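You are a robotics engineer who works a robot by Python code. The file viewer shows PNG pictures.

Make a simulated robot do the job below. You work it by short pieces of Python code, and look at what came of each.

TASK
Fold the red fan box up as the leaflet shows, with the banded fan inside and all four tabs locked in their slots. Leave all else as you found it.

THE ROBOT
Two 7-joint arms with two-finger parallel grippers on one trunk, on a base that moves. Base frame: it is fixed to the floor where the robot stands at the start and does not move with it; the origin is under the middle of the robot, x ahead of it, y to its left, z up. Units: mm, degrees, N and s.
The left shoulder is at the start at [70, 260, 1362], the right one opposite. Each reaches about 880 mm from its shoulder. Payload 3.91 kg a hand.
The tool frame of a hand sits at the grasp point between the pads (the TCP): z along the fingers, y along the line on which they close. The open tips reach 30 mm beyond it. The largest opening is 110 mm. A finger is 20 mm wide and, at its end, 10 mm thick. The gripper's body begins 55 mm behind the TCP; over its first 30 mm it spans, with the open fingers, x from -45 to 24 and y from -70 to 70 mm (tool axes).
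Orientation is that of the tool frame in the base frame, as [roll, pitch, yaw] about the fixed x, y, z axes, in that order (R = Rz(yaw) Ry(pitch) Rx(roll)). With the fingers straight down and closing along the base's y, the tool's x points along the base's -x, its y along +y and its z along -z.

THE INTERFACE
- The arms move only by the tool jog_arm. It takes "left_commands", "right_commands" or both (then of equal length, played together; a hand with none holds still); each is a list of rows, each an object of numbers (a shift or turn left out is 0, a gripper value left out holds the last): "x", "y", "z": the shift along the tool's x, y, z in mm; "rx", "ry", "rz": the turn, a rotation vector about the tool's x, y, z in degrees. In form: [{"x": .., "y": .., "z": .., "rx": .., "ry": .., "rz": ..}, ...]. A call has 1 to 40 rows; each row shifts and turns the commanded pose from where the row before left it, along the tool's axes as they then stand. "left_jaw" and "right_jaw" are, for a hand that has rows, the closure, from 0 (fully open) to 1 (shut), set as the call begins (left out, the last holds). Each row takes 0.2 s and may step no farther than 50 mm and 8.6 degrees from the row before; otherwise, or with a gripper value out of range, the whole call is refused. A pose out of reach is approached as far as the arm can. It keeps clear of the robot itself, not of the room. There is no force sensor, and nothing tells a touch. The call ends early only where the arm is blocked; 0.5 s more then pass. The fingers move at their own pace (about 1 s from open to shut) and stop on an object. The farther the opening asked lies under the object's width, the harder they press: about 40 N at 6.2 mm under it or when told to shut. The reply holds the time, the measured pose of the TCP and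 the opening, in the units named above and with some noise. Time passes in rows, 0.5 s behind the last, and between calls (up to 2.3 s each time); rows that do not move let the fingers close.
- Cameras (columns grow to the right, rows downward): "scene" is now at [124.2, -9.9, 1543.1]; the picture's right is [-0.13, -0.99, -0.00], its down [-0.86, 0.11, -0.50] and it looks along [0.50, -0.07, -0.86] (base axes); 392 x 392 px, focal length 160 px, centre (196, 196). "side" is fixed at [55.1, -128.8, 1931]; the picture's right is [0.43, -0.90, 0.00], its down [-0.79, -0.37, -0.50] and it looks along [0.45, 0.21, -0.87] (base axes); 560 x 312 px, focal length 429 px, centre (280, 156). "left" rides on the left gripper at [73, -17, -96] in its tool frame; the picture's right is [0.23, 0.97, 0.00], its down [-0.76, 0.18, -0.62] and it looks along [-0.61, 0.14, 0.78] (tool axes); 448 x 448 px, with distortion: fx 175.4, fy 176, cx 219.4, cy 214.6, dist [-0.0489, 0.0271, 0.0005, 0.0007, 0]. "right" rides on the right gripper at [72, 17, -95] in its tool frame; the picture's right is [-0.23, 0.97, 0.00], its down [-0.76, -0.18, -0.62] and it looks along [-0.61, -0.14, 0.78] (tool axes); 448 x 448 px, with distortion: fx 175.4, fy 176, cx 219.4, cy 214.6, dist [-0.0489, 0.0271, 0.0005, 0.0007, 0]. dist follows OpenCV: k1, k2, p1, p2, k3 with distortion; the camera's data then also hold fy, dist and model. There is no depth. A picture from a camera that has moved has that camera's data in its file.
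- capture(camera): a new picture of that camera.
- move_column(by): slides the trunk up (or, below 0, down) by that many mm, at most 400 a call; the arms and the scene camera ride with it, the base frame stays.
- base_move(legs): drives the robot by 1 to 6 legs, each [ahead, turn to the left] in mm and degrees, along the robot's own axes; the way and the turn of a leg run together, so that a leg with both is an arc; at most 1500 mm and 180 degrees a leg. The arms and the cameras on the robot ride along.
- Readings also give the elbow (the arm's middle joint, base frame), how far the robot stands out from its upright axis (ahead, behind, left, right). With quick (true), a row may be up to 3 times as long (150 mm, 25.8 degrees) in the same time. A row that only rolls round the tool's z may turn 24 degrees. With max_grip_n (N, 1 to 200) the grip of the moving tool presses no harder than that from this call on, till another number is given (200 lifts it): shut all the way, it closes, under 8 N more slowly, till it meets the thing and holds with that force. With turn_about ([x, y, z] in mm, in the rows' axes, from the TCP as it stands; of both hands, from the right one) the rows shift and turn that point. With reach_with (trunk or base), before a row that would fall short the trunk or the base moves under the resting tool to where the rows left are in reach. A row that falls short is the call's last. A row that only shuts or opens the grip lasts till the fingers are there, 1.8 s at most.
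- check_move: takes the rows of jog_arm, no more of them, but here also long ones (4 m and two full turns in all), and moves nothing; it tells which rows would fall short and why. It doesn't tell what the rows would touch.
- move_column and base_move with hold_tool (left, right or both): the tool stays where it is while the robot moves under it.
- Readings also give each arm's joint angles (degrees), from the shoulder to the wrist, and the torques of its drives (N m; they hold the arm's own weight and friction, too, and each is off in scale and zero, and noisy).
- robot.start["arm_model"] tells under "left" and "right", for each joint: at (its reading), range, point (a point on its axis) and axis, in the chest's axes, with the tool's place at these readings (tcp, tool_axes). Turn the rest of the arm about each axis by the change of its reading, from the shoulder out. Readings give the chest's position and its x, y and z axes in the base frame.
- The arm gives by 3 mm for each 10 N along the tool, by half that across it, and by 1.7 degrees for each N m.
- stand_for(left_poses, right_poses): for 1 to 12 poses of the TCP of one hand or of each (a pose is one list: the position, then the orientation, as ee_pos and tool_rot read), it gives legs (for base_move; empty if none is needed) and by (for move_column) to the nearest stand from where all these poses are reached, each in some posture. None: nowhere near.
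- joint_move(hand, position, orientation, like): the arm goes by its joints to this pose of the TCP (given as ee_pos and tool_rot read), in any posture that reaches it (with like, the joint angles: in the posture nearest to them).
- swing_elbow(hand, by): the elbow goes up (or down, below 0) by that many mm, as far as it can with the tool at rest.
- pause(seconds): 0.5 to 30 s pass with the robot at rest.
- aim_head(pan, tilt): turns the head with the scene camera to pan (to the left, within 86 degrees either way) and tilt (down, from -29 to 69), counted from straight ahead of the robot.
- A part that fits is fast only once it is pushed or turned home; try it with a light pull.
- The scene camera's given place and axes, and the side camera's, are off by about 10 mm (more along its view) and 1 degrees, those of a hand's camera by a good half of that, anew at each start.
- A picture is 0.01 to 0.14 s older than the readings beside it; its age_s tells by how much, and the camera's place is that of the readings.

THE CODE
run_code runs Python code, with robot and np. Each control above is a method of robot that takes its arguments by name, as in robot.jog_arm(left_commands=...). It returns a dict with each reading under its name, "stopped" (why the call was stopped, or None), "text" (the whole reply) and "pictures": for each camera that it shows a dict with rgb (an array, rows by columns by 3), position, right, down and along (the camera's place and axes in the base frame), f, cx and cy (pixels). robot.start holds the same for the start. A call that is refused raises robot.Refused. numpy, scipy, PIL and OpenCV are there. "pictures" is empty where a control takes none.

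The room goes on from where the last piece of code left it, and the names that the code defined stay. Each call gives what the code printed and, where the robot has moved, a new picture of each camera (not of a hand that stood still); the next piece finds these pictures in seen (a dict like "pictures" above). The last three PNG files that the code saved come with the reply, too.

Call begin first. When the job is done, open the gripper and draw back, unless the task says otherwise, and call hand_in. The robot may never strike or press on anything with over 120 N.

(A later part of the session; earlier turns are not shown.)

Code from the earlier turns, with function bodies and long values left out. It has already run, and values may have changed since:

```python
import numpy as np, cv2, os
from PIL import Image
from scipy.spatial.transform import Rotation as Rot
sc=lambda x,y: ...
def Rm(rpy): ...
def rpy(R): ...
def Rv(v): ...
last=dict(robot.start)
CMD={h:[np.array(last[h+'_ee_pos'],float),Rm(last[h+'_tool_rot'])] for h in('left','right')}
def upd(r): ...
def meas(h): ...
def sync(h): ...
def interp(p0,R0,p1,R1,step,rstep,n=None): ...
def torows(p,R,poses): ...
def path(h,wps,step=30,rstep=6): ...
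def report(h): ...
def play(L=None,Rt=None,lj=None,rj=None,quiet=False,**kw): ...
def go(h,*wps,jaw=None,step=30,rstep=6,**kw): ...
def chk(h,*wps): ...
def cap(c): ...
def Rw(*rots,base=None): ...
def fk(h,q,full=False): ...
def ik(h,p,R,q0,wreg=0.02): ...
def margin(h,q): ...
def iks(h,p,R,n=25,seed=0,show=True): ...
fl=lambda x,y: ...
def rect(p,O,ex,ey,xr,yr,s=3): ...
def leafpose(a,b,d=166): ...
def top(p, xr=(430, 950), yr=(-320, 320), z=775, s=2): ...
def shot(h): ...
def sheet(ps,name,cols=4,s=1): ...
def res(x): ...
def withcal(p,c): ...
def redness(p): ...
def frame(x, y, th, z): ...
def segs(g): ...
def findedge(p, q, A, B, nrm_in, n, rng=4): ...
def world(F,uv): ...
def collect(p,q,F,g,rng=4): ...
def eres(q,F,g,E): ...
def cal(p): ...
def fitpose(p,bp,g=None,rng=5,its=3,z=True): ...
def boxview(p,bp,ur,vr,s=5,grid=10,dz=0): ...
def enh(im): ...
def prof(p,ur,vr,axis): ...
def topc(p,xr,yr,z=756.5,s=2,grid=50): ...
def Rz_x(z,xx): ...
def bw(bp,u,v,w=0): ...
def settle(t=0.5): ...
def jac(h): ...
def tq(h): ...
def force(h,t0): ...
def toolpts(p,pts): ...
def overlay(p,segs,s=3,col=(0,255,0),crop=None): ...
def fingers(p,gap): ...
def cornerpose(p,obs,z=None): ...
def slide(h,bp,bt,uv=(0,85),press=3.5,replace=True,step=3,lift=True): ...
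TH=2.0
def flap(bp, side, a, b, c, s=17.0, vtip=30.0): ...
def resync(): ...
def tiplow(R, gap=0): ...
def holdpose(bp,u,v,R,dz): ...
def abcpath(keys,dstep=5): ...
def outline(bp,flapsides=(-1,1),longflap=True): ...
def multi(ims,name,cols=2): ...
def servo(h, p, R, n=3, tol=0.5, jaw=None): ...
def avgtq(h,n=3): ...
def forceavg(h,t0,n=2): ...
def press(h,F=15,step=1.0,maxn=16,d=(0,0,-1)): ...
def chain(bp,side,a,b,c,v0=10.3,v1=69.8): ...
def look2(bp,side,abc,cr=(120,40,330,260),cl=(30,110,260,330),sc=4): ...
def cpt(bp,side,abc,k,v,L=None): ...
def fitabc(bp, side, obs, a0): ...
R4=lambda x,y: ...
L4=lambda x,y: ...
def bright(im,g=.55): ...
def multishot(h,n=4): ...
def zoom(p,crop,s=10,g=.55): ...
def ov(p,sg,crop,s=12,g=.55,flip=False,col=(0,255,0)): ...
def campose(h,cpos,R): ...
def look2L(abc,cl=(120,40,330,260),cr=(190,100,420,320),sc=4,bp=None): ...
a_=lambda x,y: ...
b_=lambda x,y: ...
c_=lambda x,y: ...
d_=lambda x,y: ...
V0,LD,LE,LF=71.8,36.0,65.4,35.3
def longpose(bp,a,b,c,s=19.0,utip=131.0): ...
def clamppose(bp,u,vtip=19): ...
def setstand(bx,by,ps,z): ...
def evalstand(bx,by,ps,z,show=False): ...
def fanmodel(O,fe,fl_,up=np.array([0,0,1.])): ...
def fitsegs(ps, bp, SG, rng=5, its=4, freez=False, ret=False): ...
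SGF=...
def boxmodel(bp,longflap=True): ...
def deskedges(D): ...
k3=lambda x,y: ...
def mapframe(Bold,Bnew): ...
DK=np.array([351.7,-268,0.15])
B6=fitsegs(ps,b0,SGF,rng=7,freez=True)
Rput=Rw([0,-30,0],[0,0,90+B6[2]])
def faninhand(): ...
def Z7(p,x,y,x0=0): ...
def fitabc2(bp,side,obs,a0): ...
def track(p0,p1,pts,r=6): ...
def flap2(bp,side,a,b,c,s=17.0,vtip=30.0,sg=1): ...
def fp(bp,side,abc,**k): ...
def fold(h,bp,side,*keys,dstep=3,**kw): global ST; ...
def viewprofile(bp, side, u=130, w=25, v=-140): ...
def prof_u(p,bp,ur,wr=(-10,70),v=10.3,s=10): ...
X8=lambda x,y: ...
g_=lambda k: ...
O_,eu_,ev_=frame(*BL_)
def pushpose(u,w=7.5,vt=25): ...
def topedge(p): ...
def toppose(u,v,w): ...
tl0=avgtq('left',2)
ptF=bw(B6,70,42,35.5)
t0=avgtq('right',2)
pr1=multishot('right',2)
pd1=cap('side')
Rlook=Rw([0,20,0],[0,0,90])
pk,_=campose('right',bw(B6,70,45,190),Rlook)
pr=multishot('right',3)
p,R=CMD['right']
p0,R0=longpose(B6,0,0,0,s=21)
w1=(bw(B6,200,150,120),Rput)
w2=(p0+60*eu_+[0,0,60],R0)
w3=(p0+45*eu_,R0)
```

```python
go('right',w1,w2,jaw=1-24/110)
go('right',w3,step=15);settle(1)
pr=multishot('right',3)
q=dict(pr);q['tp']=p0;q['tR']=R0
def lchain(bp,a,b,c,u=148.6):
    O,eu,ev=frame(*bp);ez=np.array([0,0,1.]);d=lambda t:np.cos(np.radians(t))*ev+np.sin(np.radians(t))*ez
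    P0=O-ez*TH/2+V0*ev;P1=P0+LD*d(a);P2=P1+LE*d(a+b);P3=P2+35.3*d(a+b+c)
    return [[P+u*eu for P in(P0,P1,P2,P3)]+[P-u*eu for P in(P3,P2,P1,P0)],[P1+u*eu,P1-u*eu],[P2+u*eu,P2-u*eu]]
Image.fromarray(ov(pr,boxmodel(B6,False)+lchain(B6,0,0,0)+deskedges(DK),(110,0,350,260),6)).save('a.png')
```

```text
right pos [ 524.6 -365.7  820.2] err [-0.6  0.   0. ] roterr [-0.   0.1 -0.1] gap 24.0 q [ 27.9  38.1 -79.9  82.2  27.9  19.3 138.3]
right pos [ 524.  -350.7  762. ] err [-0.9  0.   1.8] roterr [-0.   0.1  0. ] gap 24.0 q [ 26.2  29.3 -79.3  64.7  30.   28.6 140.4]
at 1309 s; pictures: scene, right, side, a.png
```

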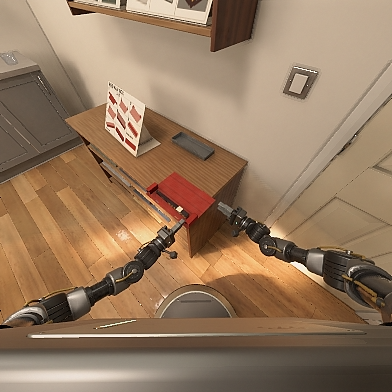

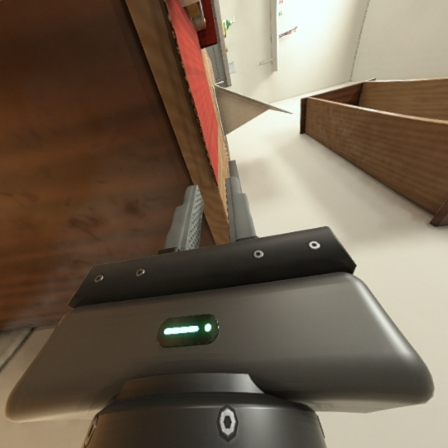

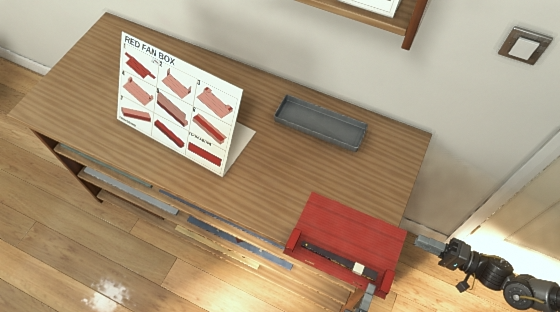

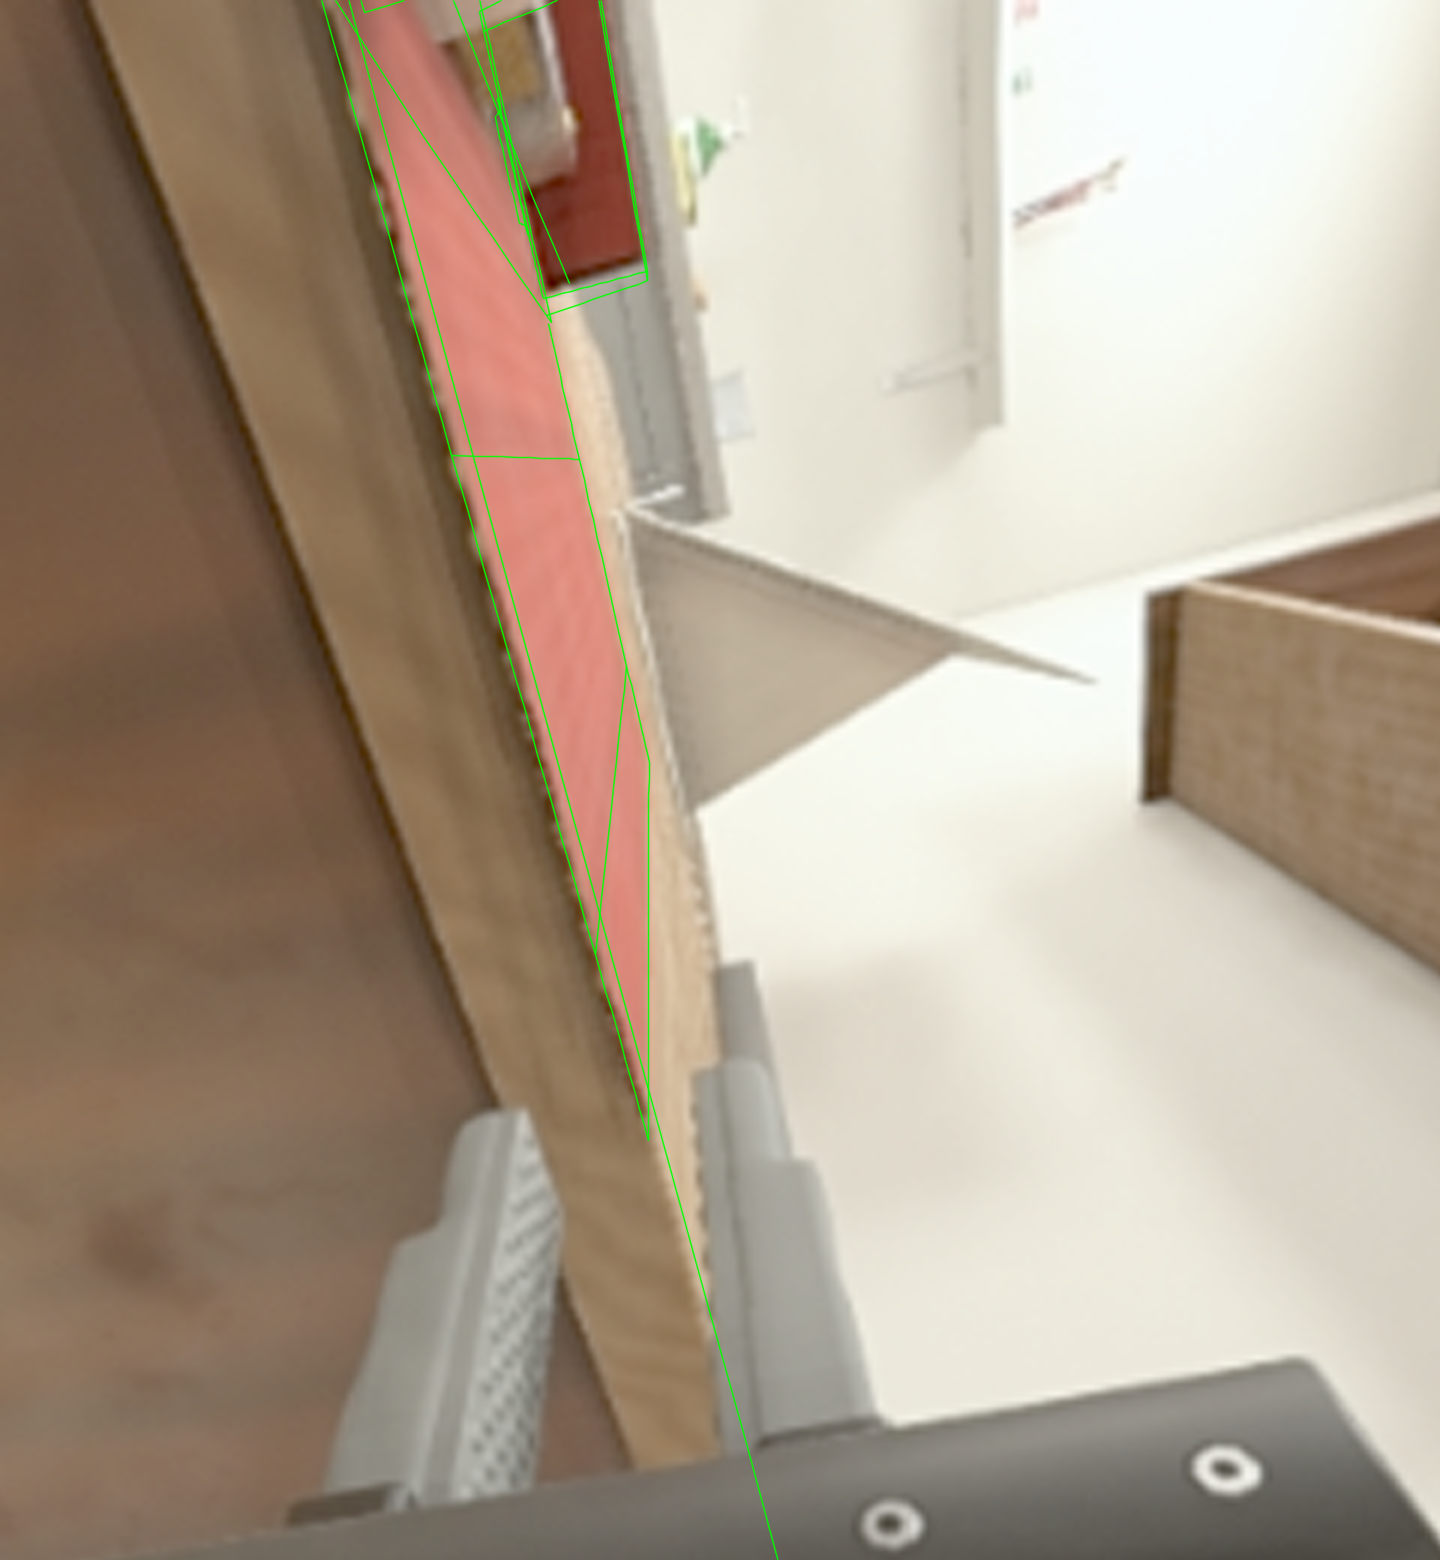

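```python
print(SGF)
prA=pr
Rb=longpose(B6,-35,0,0)[1] 
pb=bw(B6,215,150,25)
chk('right',(pb,Rb))
```

```text
[((-145, 0), (145, 0), (0, 1)), ((-145, 208.3), (-90, 208.3), (0, -1)), ((-45, 208.3), (45, 208.3), (0, -1)), ((90, 208.3), (145, 208.3), (0, -1)), ((148.7, 80), (148.7, 205), (-1, 0)), ((-148.7, 80), (-148.7, 205), (1, 0))]
every row is in reach
at 1309 s; pictures: scene, side
```

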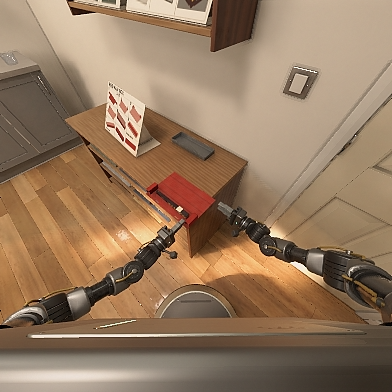

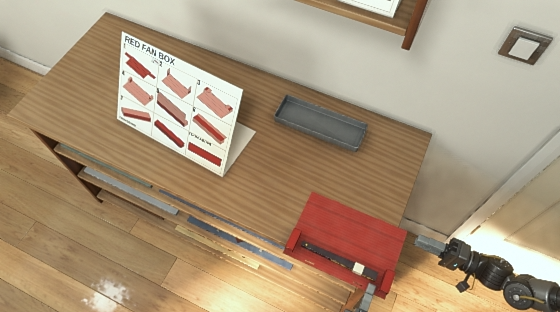

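```python
views=[]
for phi,v,w in [(0,194,45),(90,110,115),(180,40,45)]:
    Rb=longpose(B6,phi,0,0)[1]
    go('right',(bw(B6,212,v,w),Rb),rstep=8);settle(1);views.append(multishot('right',3))
multi([ov(p,boxmodel(B6,False)+lchain(B6,0,0,0),(70,0,390,260),3) for p in views],'a.png',2)
```

```text
right pos [ 522.7 -355.3  808.7] err [-2.1  1.4  2.5] roterr [-0.2 -0.2 -0.2] gap 24.0 q [ 27.8  35.7 -79.5  78.6  27.6  20.6 138.3]
right pos [ 439.4 -356.6  878.1] err [-1.4  1.3  1.9] roterr [-0.1 -0.2 -0.1] gap 24.0 q [  36.9   39.1 -100.3  102.2   42.2    0.1   42.6]
right pos [ 369.3 -358.8  809.3] err [-1.5  0.   3.1] roterr [-0.2  0.5  0.1] gap 24.0 q [  35.    27.6 -115.9   90.    58.7    0.6  -46.2]
at 1319 s; pictures: scene, right, side, a.png
```

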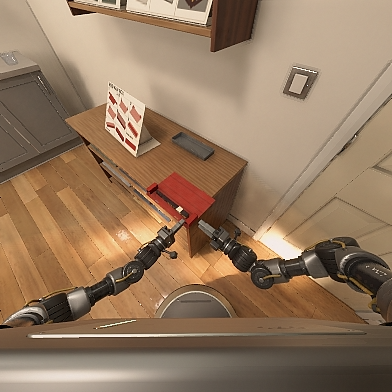

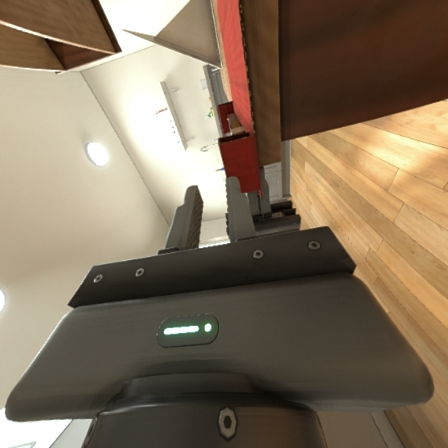

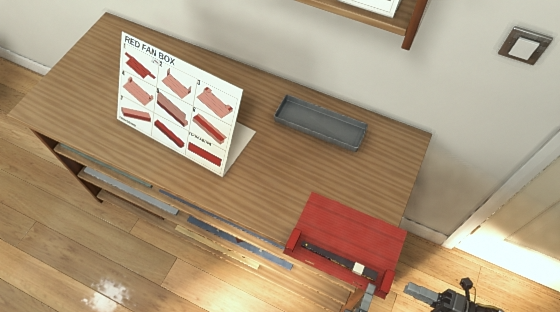

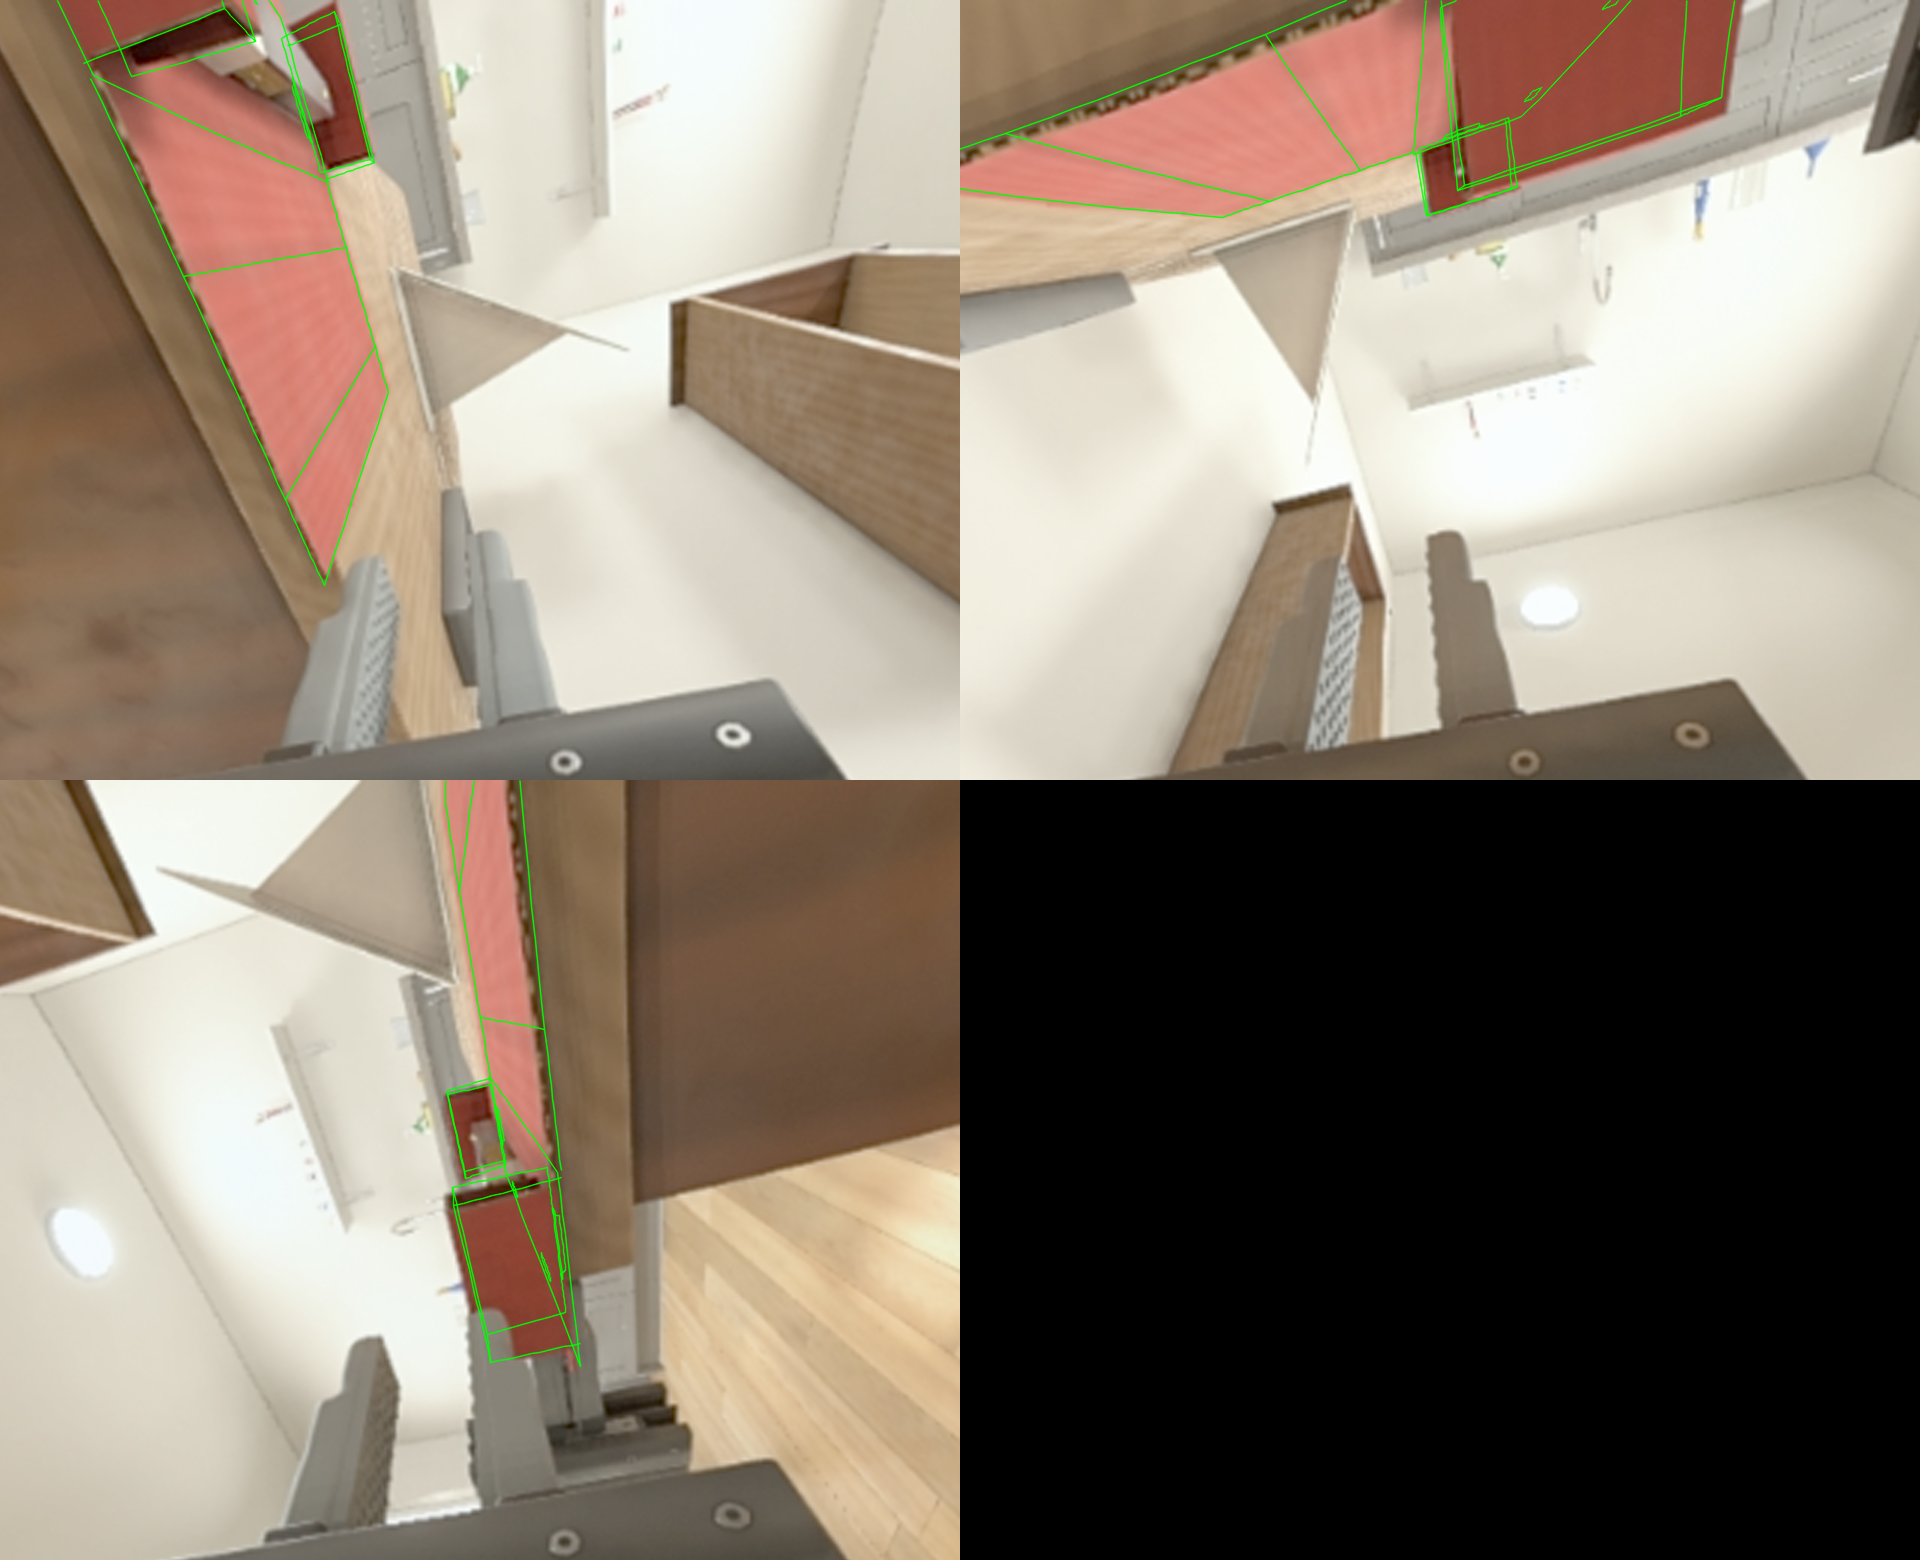

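```python
def prof_v(p,bp,vr,wr=(-10,70),u=148.6,s=8,g=.7,lines=()):
    O,eu,ev=frame(*bp);q=dict(cal(p));q['rgb']=bright(p['rgb'],g)
    im=rect(q,O+u*eu,ev,np.array([0,0,1.]),vr,wr,s).copy()
    for v in range(int(np.ceil(vr[0]/10))*10,int(vr[1]),10):
        X=int((v-vr[0])*s);cv2.line(im,(X,0),(X,10),(0,0,255),1);cv2.putText(im,str(v),(X+2,22),0,.45,(0,0,255),1)
    for w in range(int(np.ceil(wr[0]/10))*10,int(wr[1]),10):
        Y=int((wr[1]-w)*s);cv2.line(im,(0,Y),(10,Y),(0,0,255),1);cv2.putText(im,str(w),(12,Y+4),0,.45,(0,0,255),1)
    for L in lines:
        cv2.polylines(im,[np.array([[(v-vr[0])*s,(wr[1]-w)*s] for v,w in L]).round().astype(np.int32)],False,(0,255,0),1,cv2.LINE_AA)
    return im
def lc2(a,b,c):
    d=lambda t:np.array([np.cos(np.radians(t)),np.sin(np.radians(t))])
    P0=np.array([V0,-1.]);P1=P0+LD*d(a);P2=P1+LE*d(a+b);P3=P2+35.3*d(a+b+c)
    return [(0,-1),P0,P1,P2,P3]
BLK=[(10.3,0),(10.3,34),(69.8,34),(69.8,0)]
multi([prof_v(p,B6,(-10,225),(-10,45),lines=[lc2(0,0,0),BLK]) for p in [prA]+views],'a.png',1)
```

```text
at 1319 s; pictures: a.png
```

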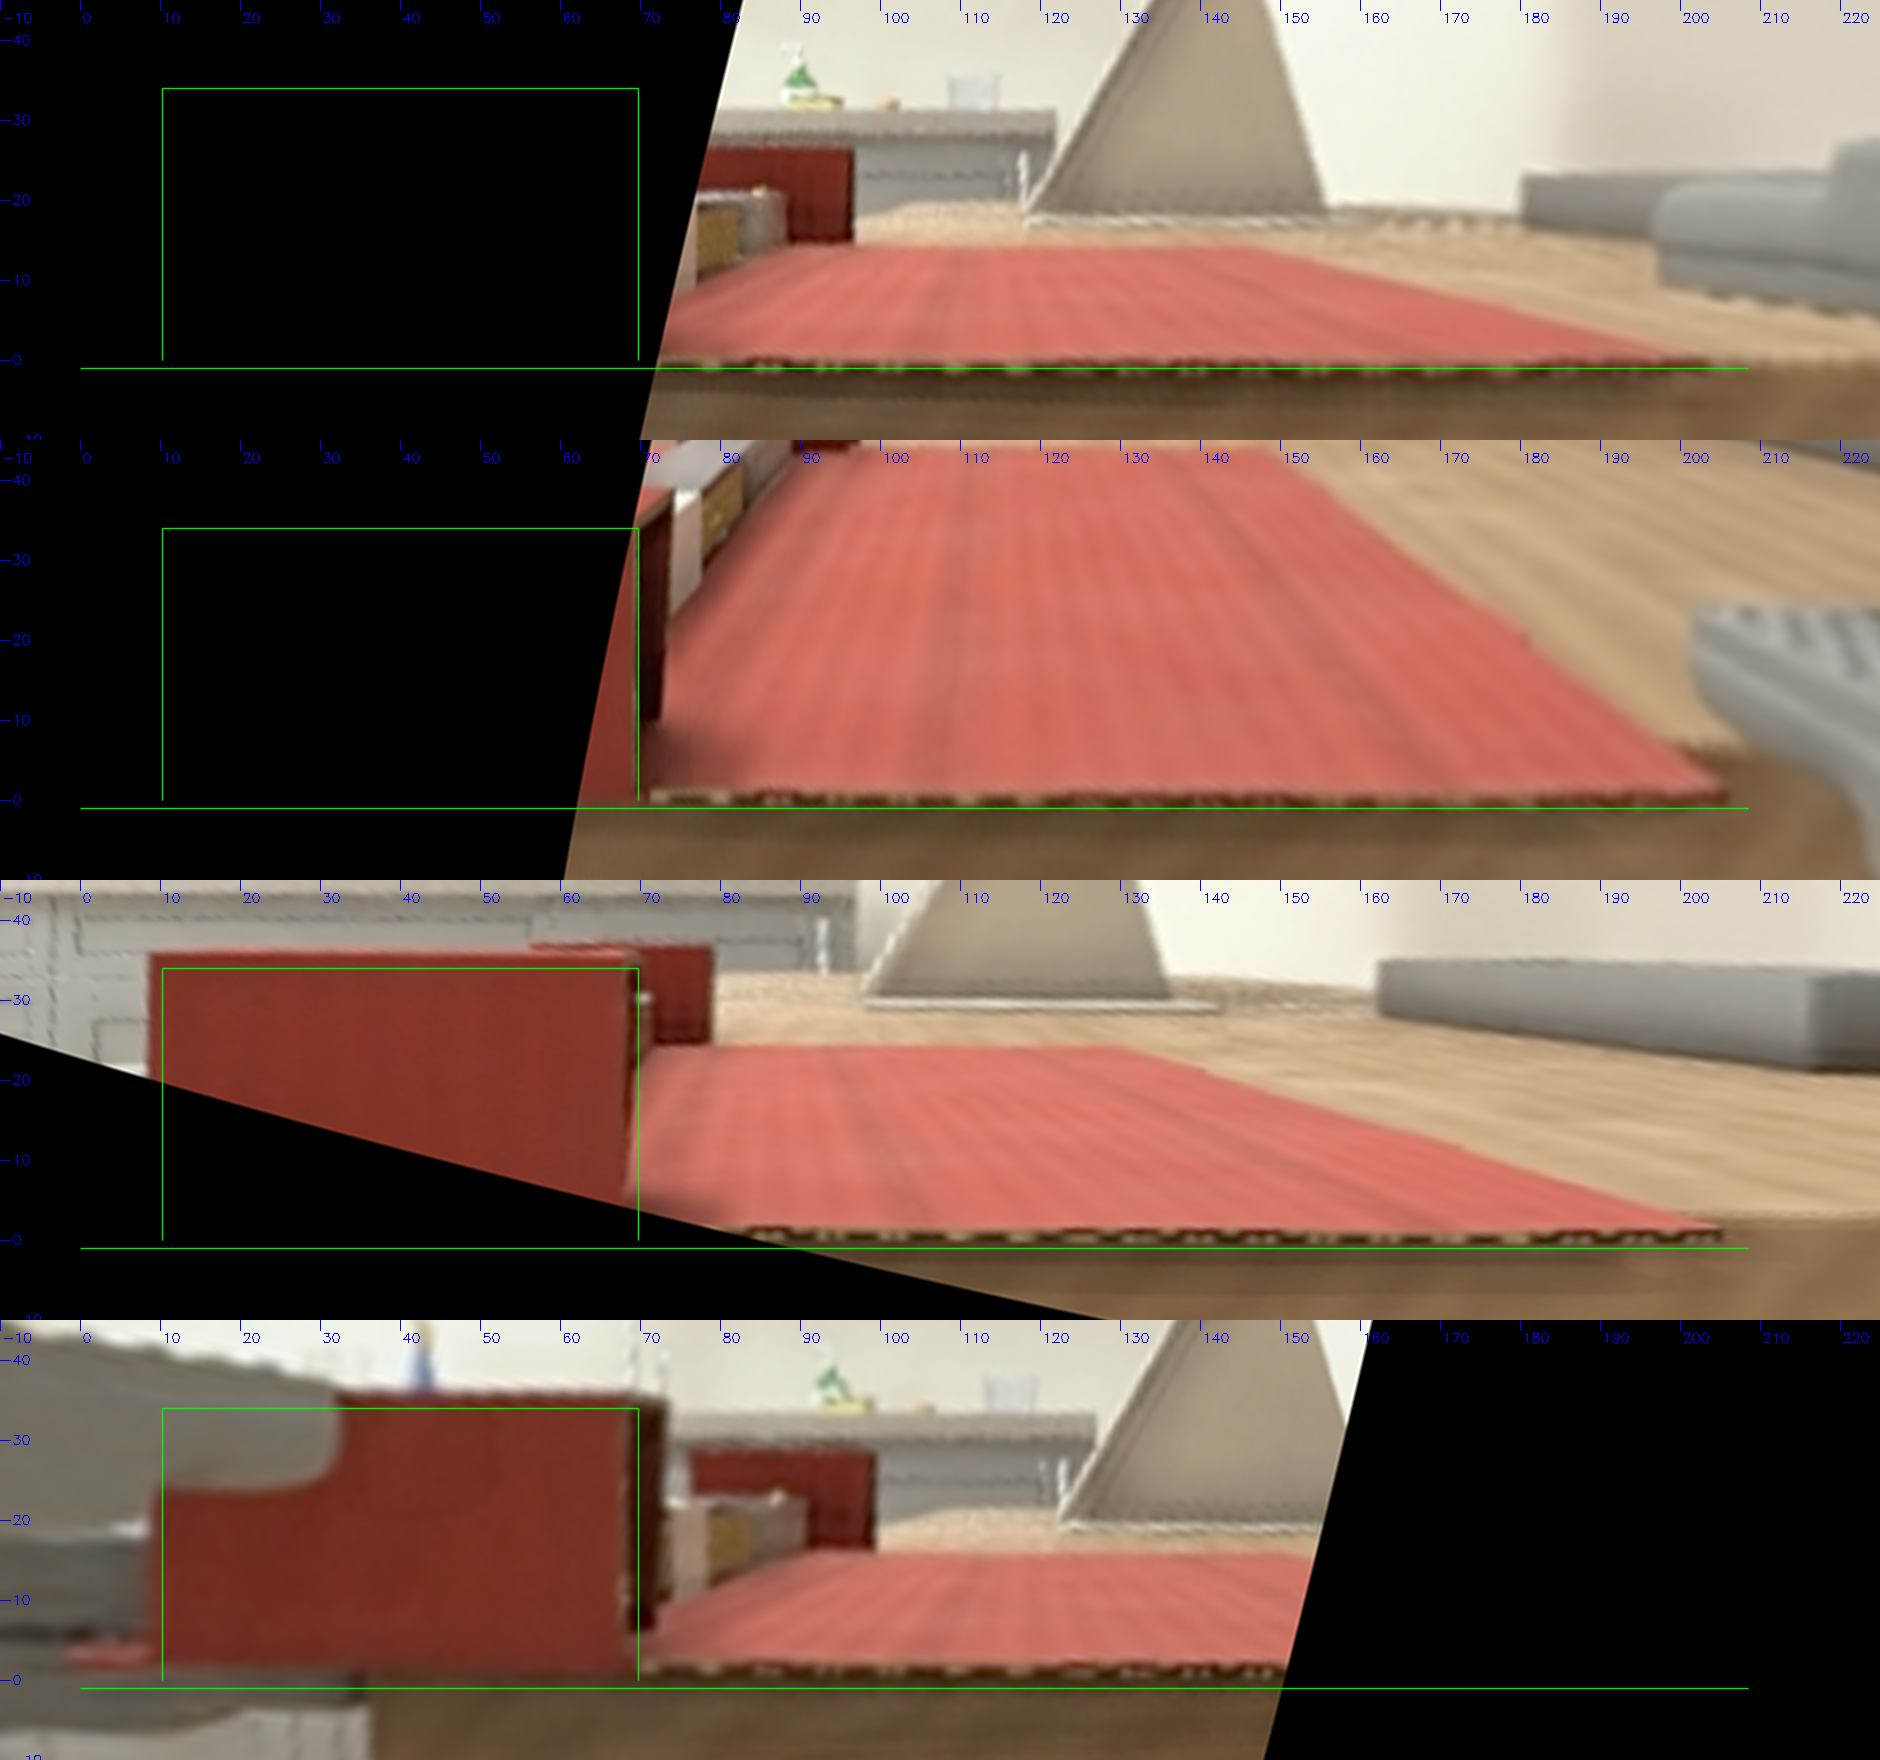

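```python
BR=[327.3,-147.4,0.77,760.2];BM=[326,-147.4,0.77,762.5];SL=21.;UT=131.
def lp(abc): return longpose(BR,*abc,s=SL,utip=UT)
def lfold(*keys,dstep=3,**kw):
    global LS
    seq=[lp(k) for k in abcpath([LS]+list(keys),dstep)]
    play(Rt=seq,quiet=True,**kw);LS=list(keys[-1]);settle()
    m,M=meas('right');p,R=lp(LS)
    print(LS,'dev',m-p,Rot.from_matrix(M@R.T).as_rotvec(degrees=True),'gap',last['right_finger_gap'],'q',np.array(last['right_joint angles']),'left F',forceavg('left',tl0,1))
LS=[0,0,0];p0,R0=lp(LS)
go('right',(bw(B6,212,110,115),longpose(B6,90,0,0)[1]),(p0+50*eu_+[0,0,30],R0),rstep=8)
go('right',p0+35*eu_,p0,step=10);settle(.5)
tl0=avgtq('left',2);tr0=avgtq('right',2)
pr0=multishot('right',2)
go('right',p0,jaw=1,max_grip_n=30);settle(1);report('right');print(forceavg('right',tr0),forceavg('left',tl0))
pr1=multishot('right',2)
lfold((8,14,5))
pr2=multishot('right',2)
multi([zoom(p,(130,60,280,260),4,.7) for p in(pr0,pr1,pr2)],'a.png',3)
```

```text
right pos [ 522.6 -354.9  792.2] err [-1.7  0.9  3. ] roterr [-0.   0.2  0. ] gap 24.0 q [ 26.7  33.5 -78.8  73.8  28.   23.9 138.9]
right pos [ 523.2 -304.8  761.4] err [-0.4  1.   2.2] roterr [-0.   0.2 -0.1] gap 24.0 q [ 28.8  22.9 -78.6  57.6  28.   29.1 140.9]
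right pos [ 521.6 -304.8  761. ] err [-2.   1.   1.8] roterr [-0.   0.2  0. ] gap 1.0 q [ 28.8  22.9 -78.5  57.5  27.9  29.2 141. ]
right pos [ 521.6 -304.8  760.9] err [-2.   1.   1.7] roterr [0.1 0.1 0. ] gap 0.9 q [ 28.8  22.9 -78.5  57.5  27.9  29.3 141. ]
[-0.2 -0.6  2.7] [ 0.1  0.1 -0.5]
[8, 14, 5] dev [ 0.2 -0.1  1.4] [ 0.2  0.  -0.1] gap 0.9 q [ 32.9  28.3 -86.5  69.9  32.7  19.2 116. ] left F [-0.4 -1.2  0.4]
at 1336 s; pictures: scene, right, side, a.png
```

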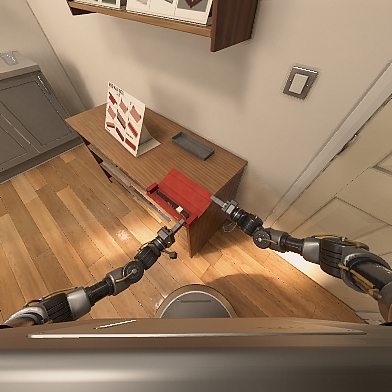

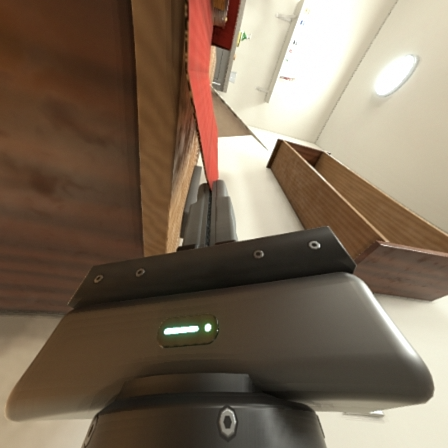

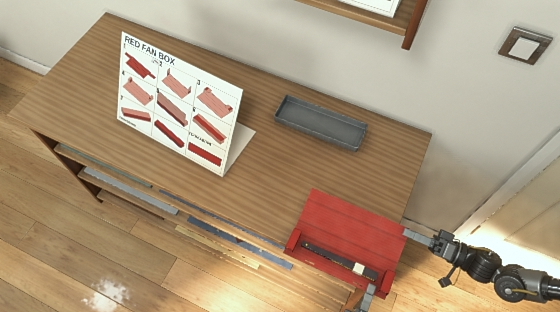

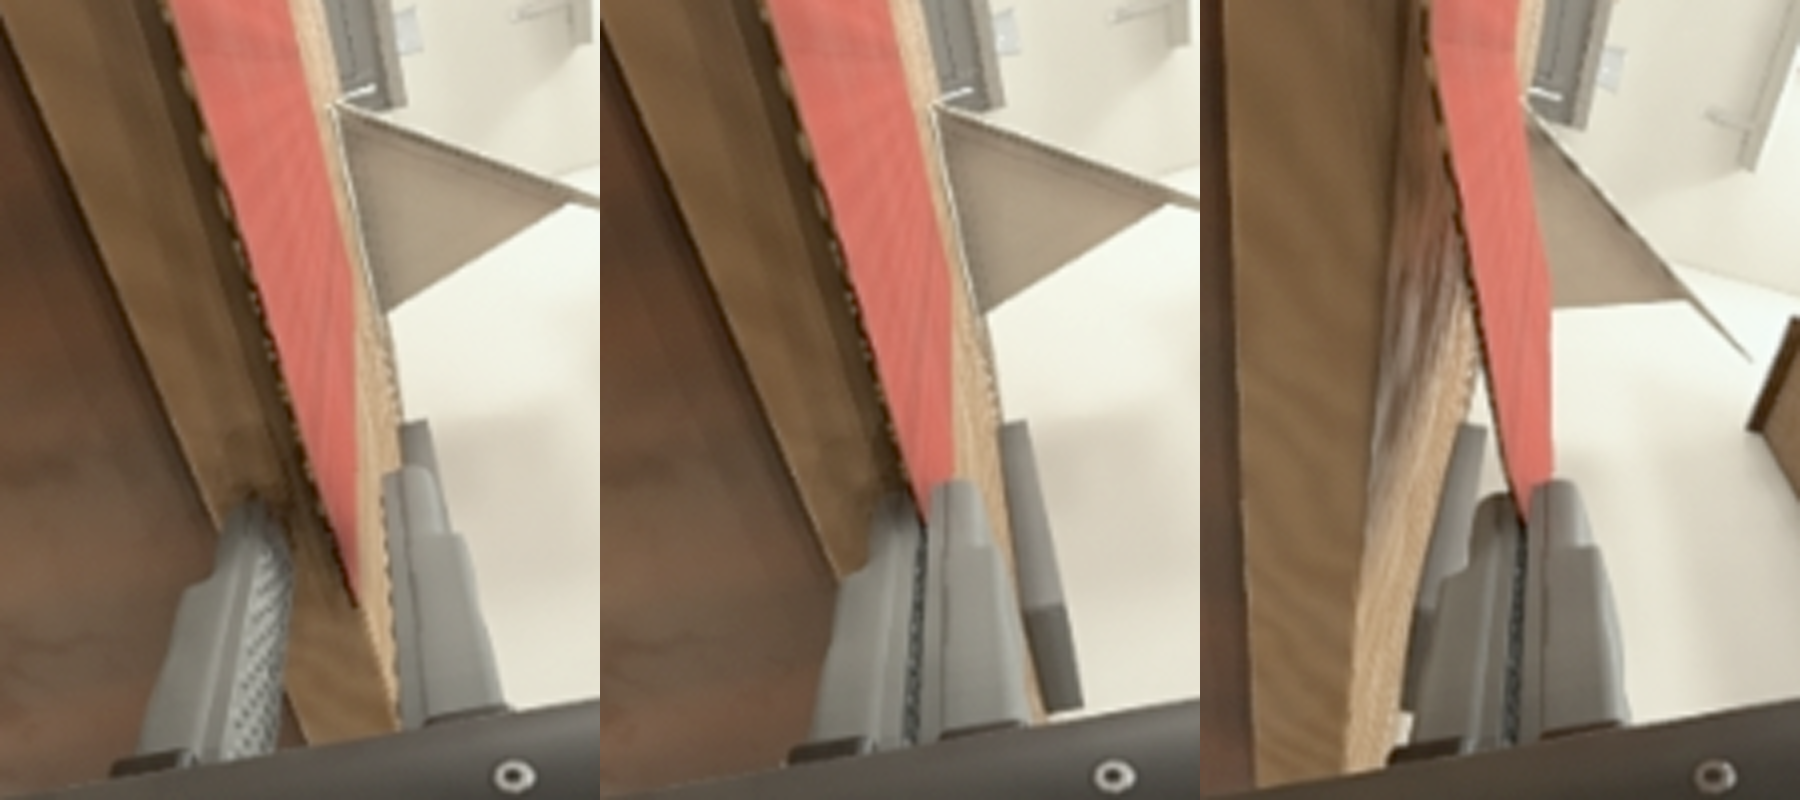

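```python
ims=[]
for k in [(18,32,10),(50,38,10),(86,40,10)]:
    lfold(k);pr=multishot('right',2);ims.append(prof_v(pr,BM,(-10,200),(-10,120),s=4,lines=[lc2(*LS),BLK]))
pl=shot('left');ims.append(zoom(pl,(100,60,310,290),2,.7))
multi(ims,'a.png',2)
```

```text
[18, 32, 10] dev [-0.3  0.3  0.9] [-0.1  0.5 -0.2] gap 0.9 q [ 38.6  31.8 -96.7  82.6  38.4   8.1  83.4] left F [-0.8  0.4  0.4]
[50, 38, 10] dev [-1.1  1.1  1. ] [-0.   0.3 -0.1] gap 0.9 q [  42.6   30.8 -107.    96.    46.5   -4.4   38.7] left F [-1.5  1.1  3.3]
[86, 40, 10] dev [0.7 1.2 0.6] [ 0.1  0.  -0.2] gap 1.0 q [  39.8   24.2 -113.6   97.9   55.3   -9.2   -7.2] left F [-2.1  0.5  2.3]
at 1347 s; pictures: scene, right, side, a.png
```

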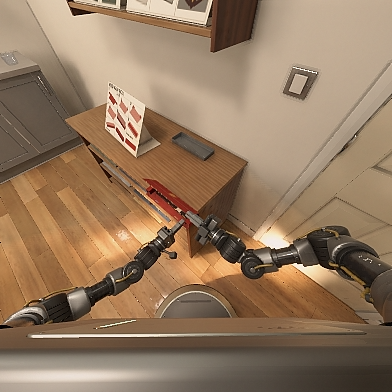

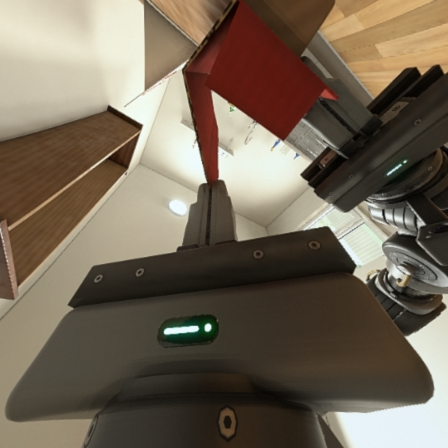

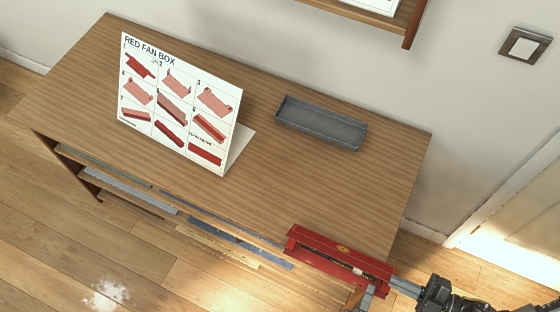

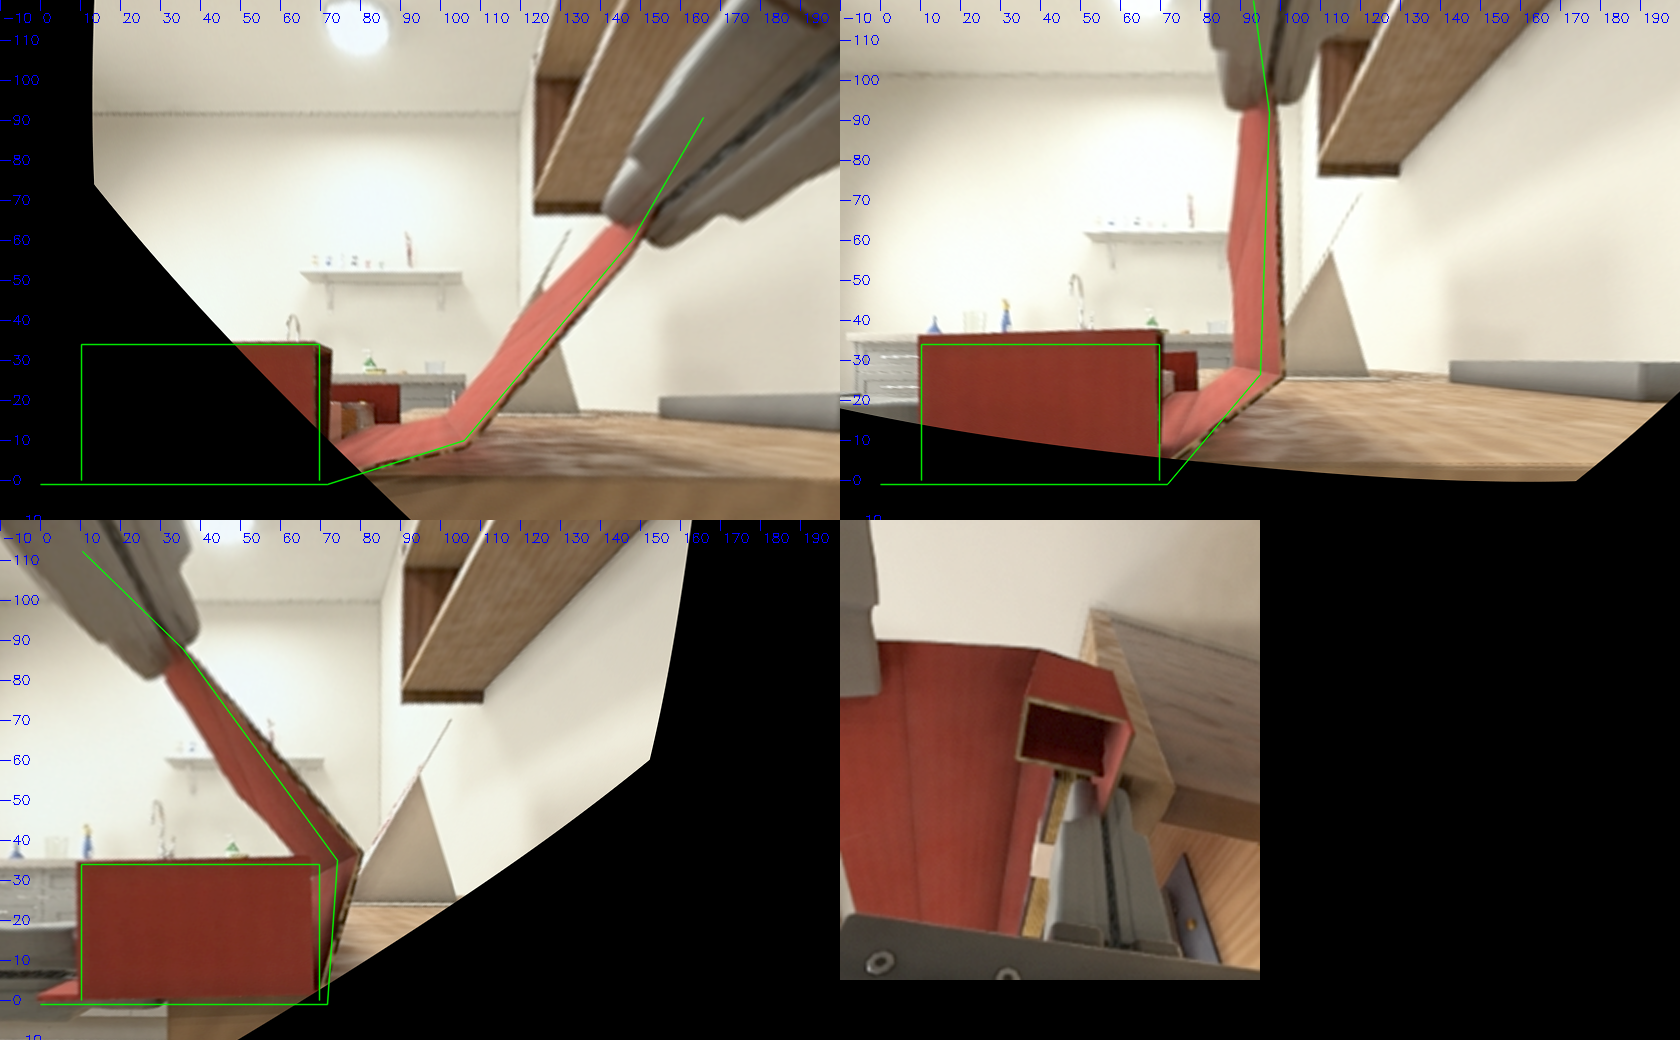

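```python
ims=[]
for k in [(68,78,6),(48,102,5),(36,114,5)]:
    lfold(k);pr=multishot('right',2);ims.append(prof_v(pr,BM,(-10,130),(-10,90),s=6,lines=[lc2(*LS),BLK]))
pl=shot('left');ims.append(zoom(pl,(100,60,310,260),3,.7))
multi(ims,'a.png',2)
```

```text
[68, 78, 6] dev [-1.2 -0.6  2.6] [0.1 0.2 0.4] gap 0.9 q [  39.2   21.8 -116.8   93.    58.1   -7.7  -20.8] left F [ 1.7  1.  -1.8]
[48, 102, 5] dev [-1.4  0.9  1.5] [0.1 0.1 0.3] gap 0.9 q [  38.7   21.6 -116.8   89.9   58.    -6.   -21.7] left F [ 3.1  0.6 -2.2]
[36, 114, 5] dev [-3.  -0.4  1.2] [0.1 0.  0.2] gap 0.9 q [  38.4   21.6 -116.5   88.4   57.8   -5.1  -20.7] left F [ 2.8  0.5 -1.5]
at 1357 s; pictures: scene, right, side, a.png
```

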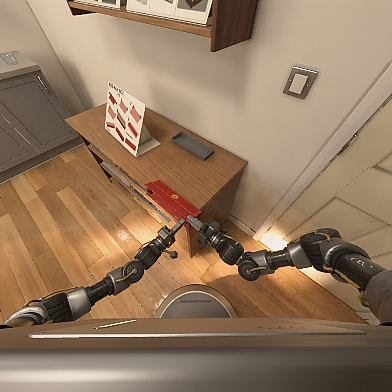

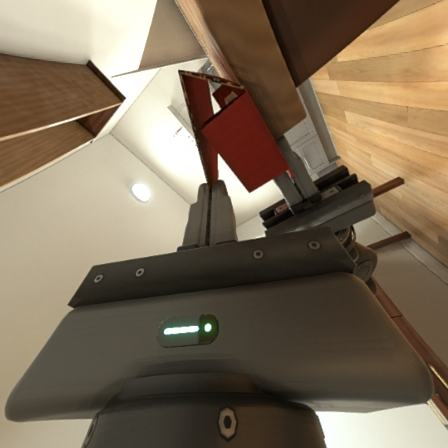

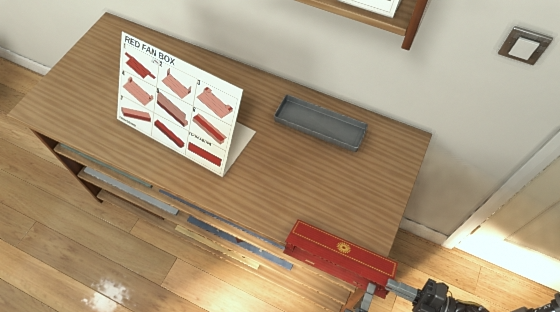

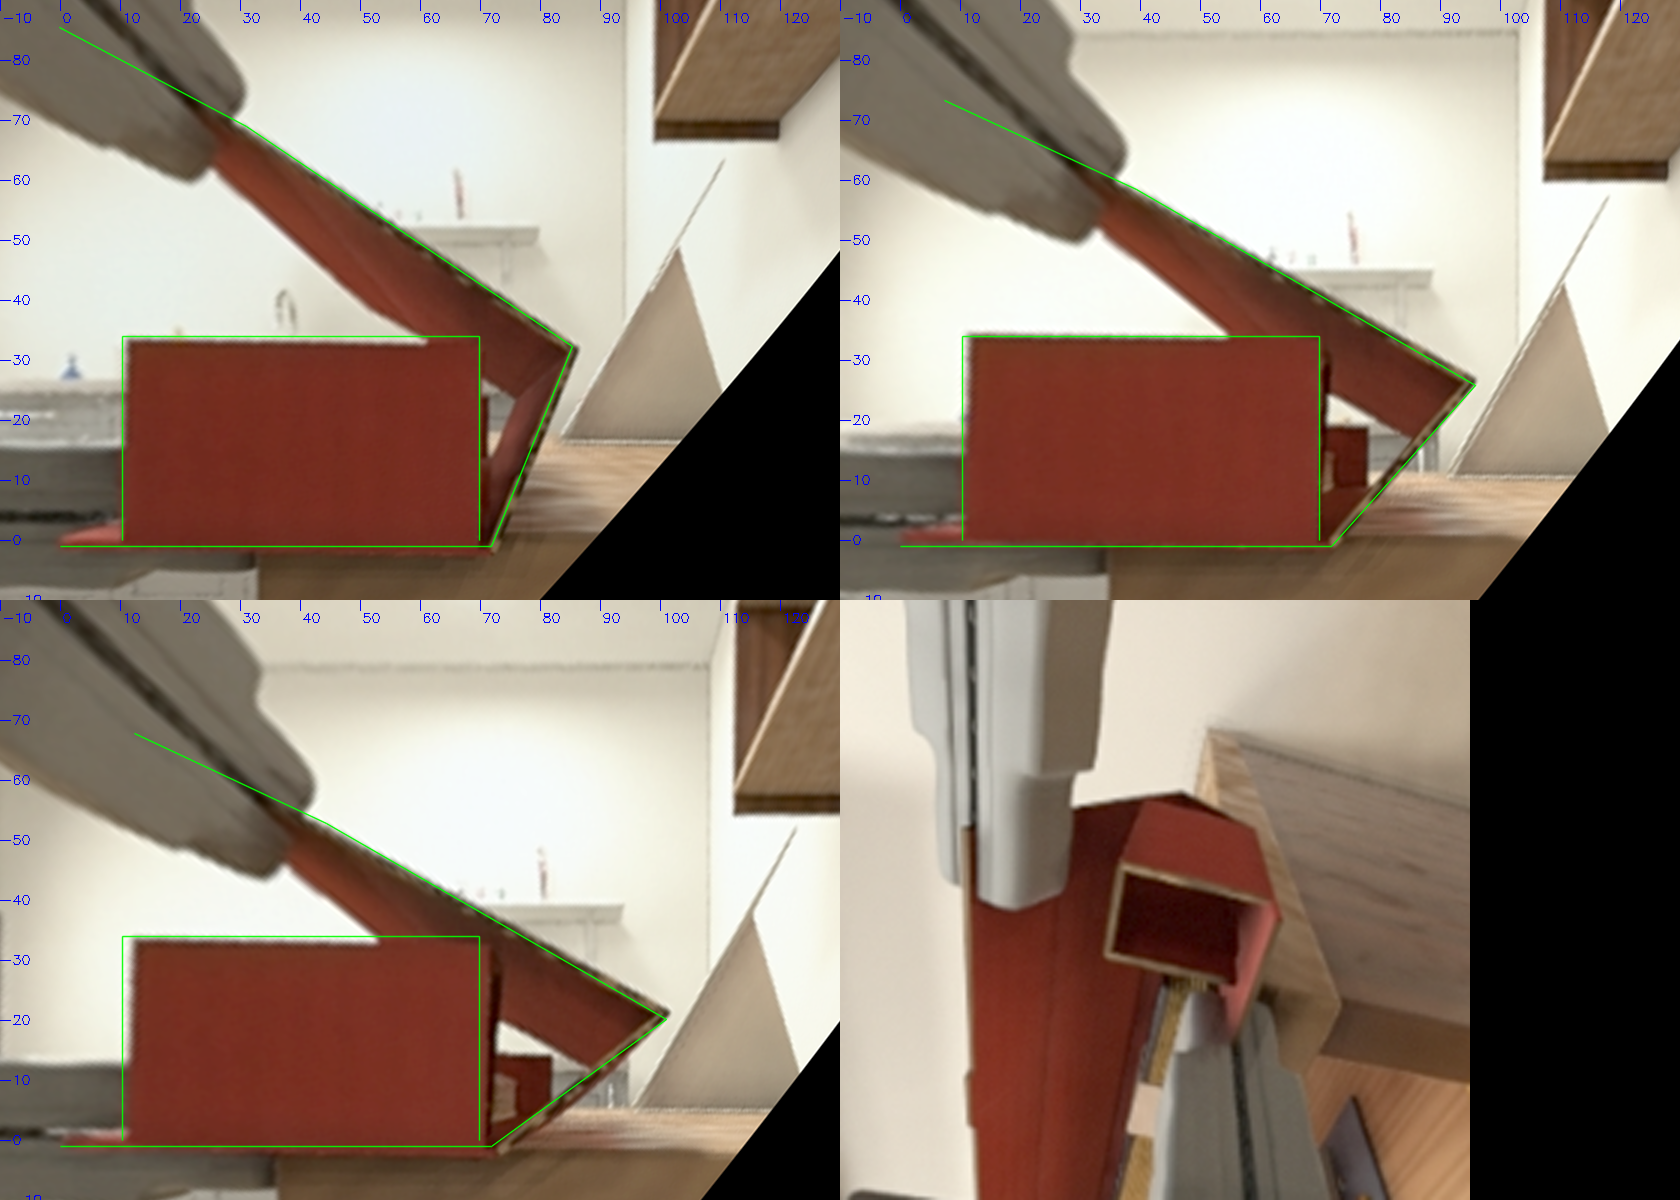

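```python
ims=[]
for k in [(29,121,4),(44,88,25),(45,86,65),(45,85,95)]:
    lfold(k);pr=multishot('right',2);ims.append(prof_v(pr,BM,(-10,130),(-10,90),s=6,lines=[lc2(*LS),BLK]))
multi(ims,'a.png',2)
pl=multishot('left',2);Image.fromarray(prof_v(pl,BM,(-10,130),(-10,90),s=6,lines=[lc2(*LS),BLK])).save('b.png')
```

```text
[29, 121, 4] dev [-2.9 -1.2  2.5] [0.2 0.  0.5] gap 0.9 q [  38.3   21.7 -116.2   87.5   57.3   -4.2  -19. ] left F [ 3.5  0.4 -1.6]
[44, 88, 25] dev [0.6 1.6 0.9] [-0.2  0.2  0.3] gap 1.0 q [  41.6   23.2 -117.7   92.1   57.7   -7.4  -22.3] left F [0.4 1.1 2. ]
[45, 86, 65] dev [-0.8 -0.3  2.5] [-0.1  0.4  0.1] gap 1.0 q [  43.3   20.8 -123.8   88.7   62.8   -8.7  -57.9] left F [0.1 0.3 2.3]
[45, 85, 95] dev [-1.4 -1.3  2.2] [-0.1  0.5  0.3] gap 1.0 q [  43.8   20.  -125.7   85.7   64.    -8.3  -84.1] left F [-0.2 -0.1  2.3]
at 1370 s; pictures: scene, right, side, a.png, b.png
```

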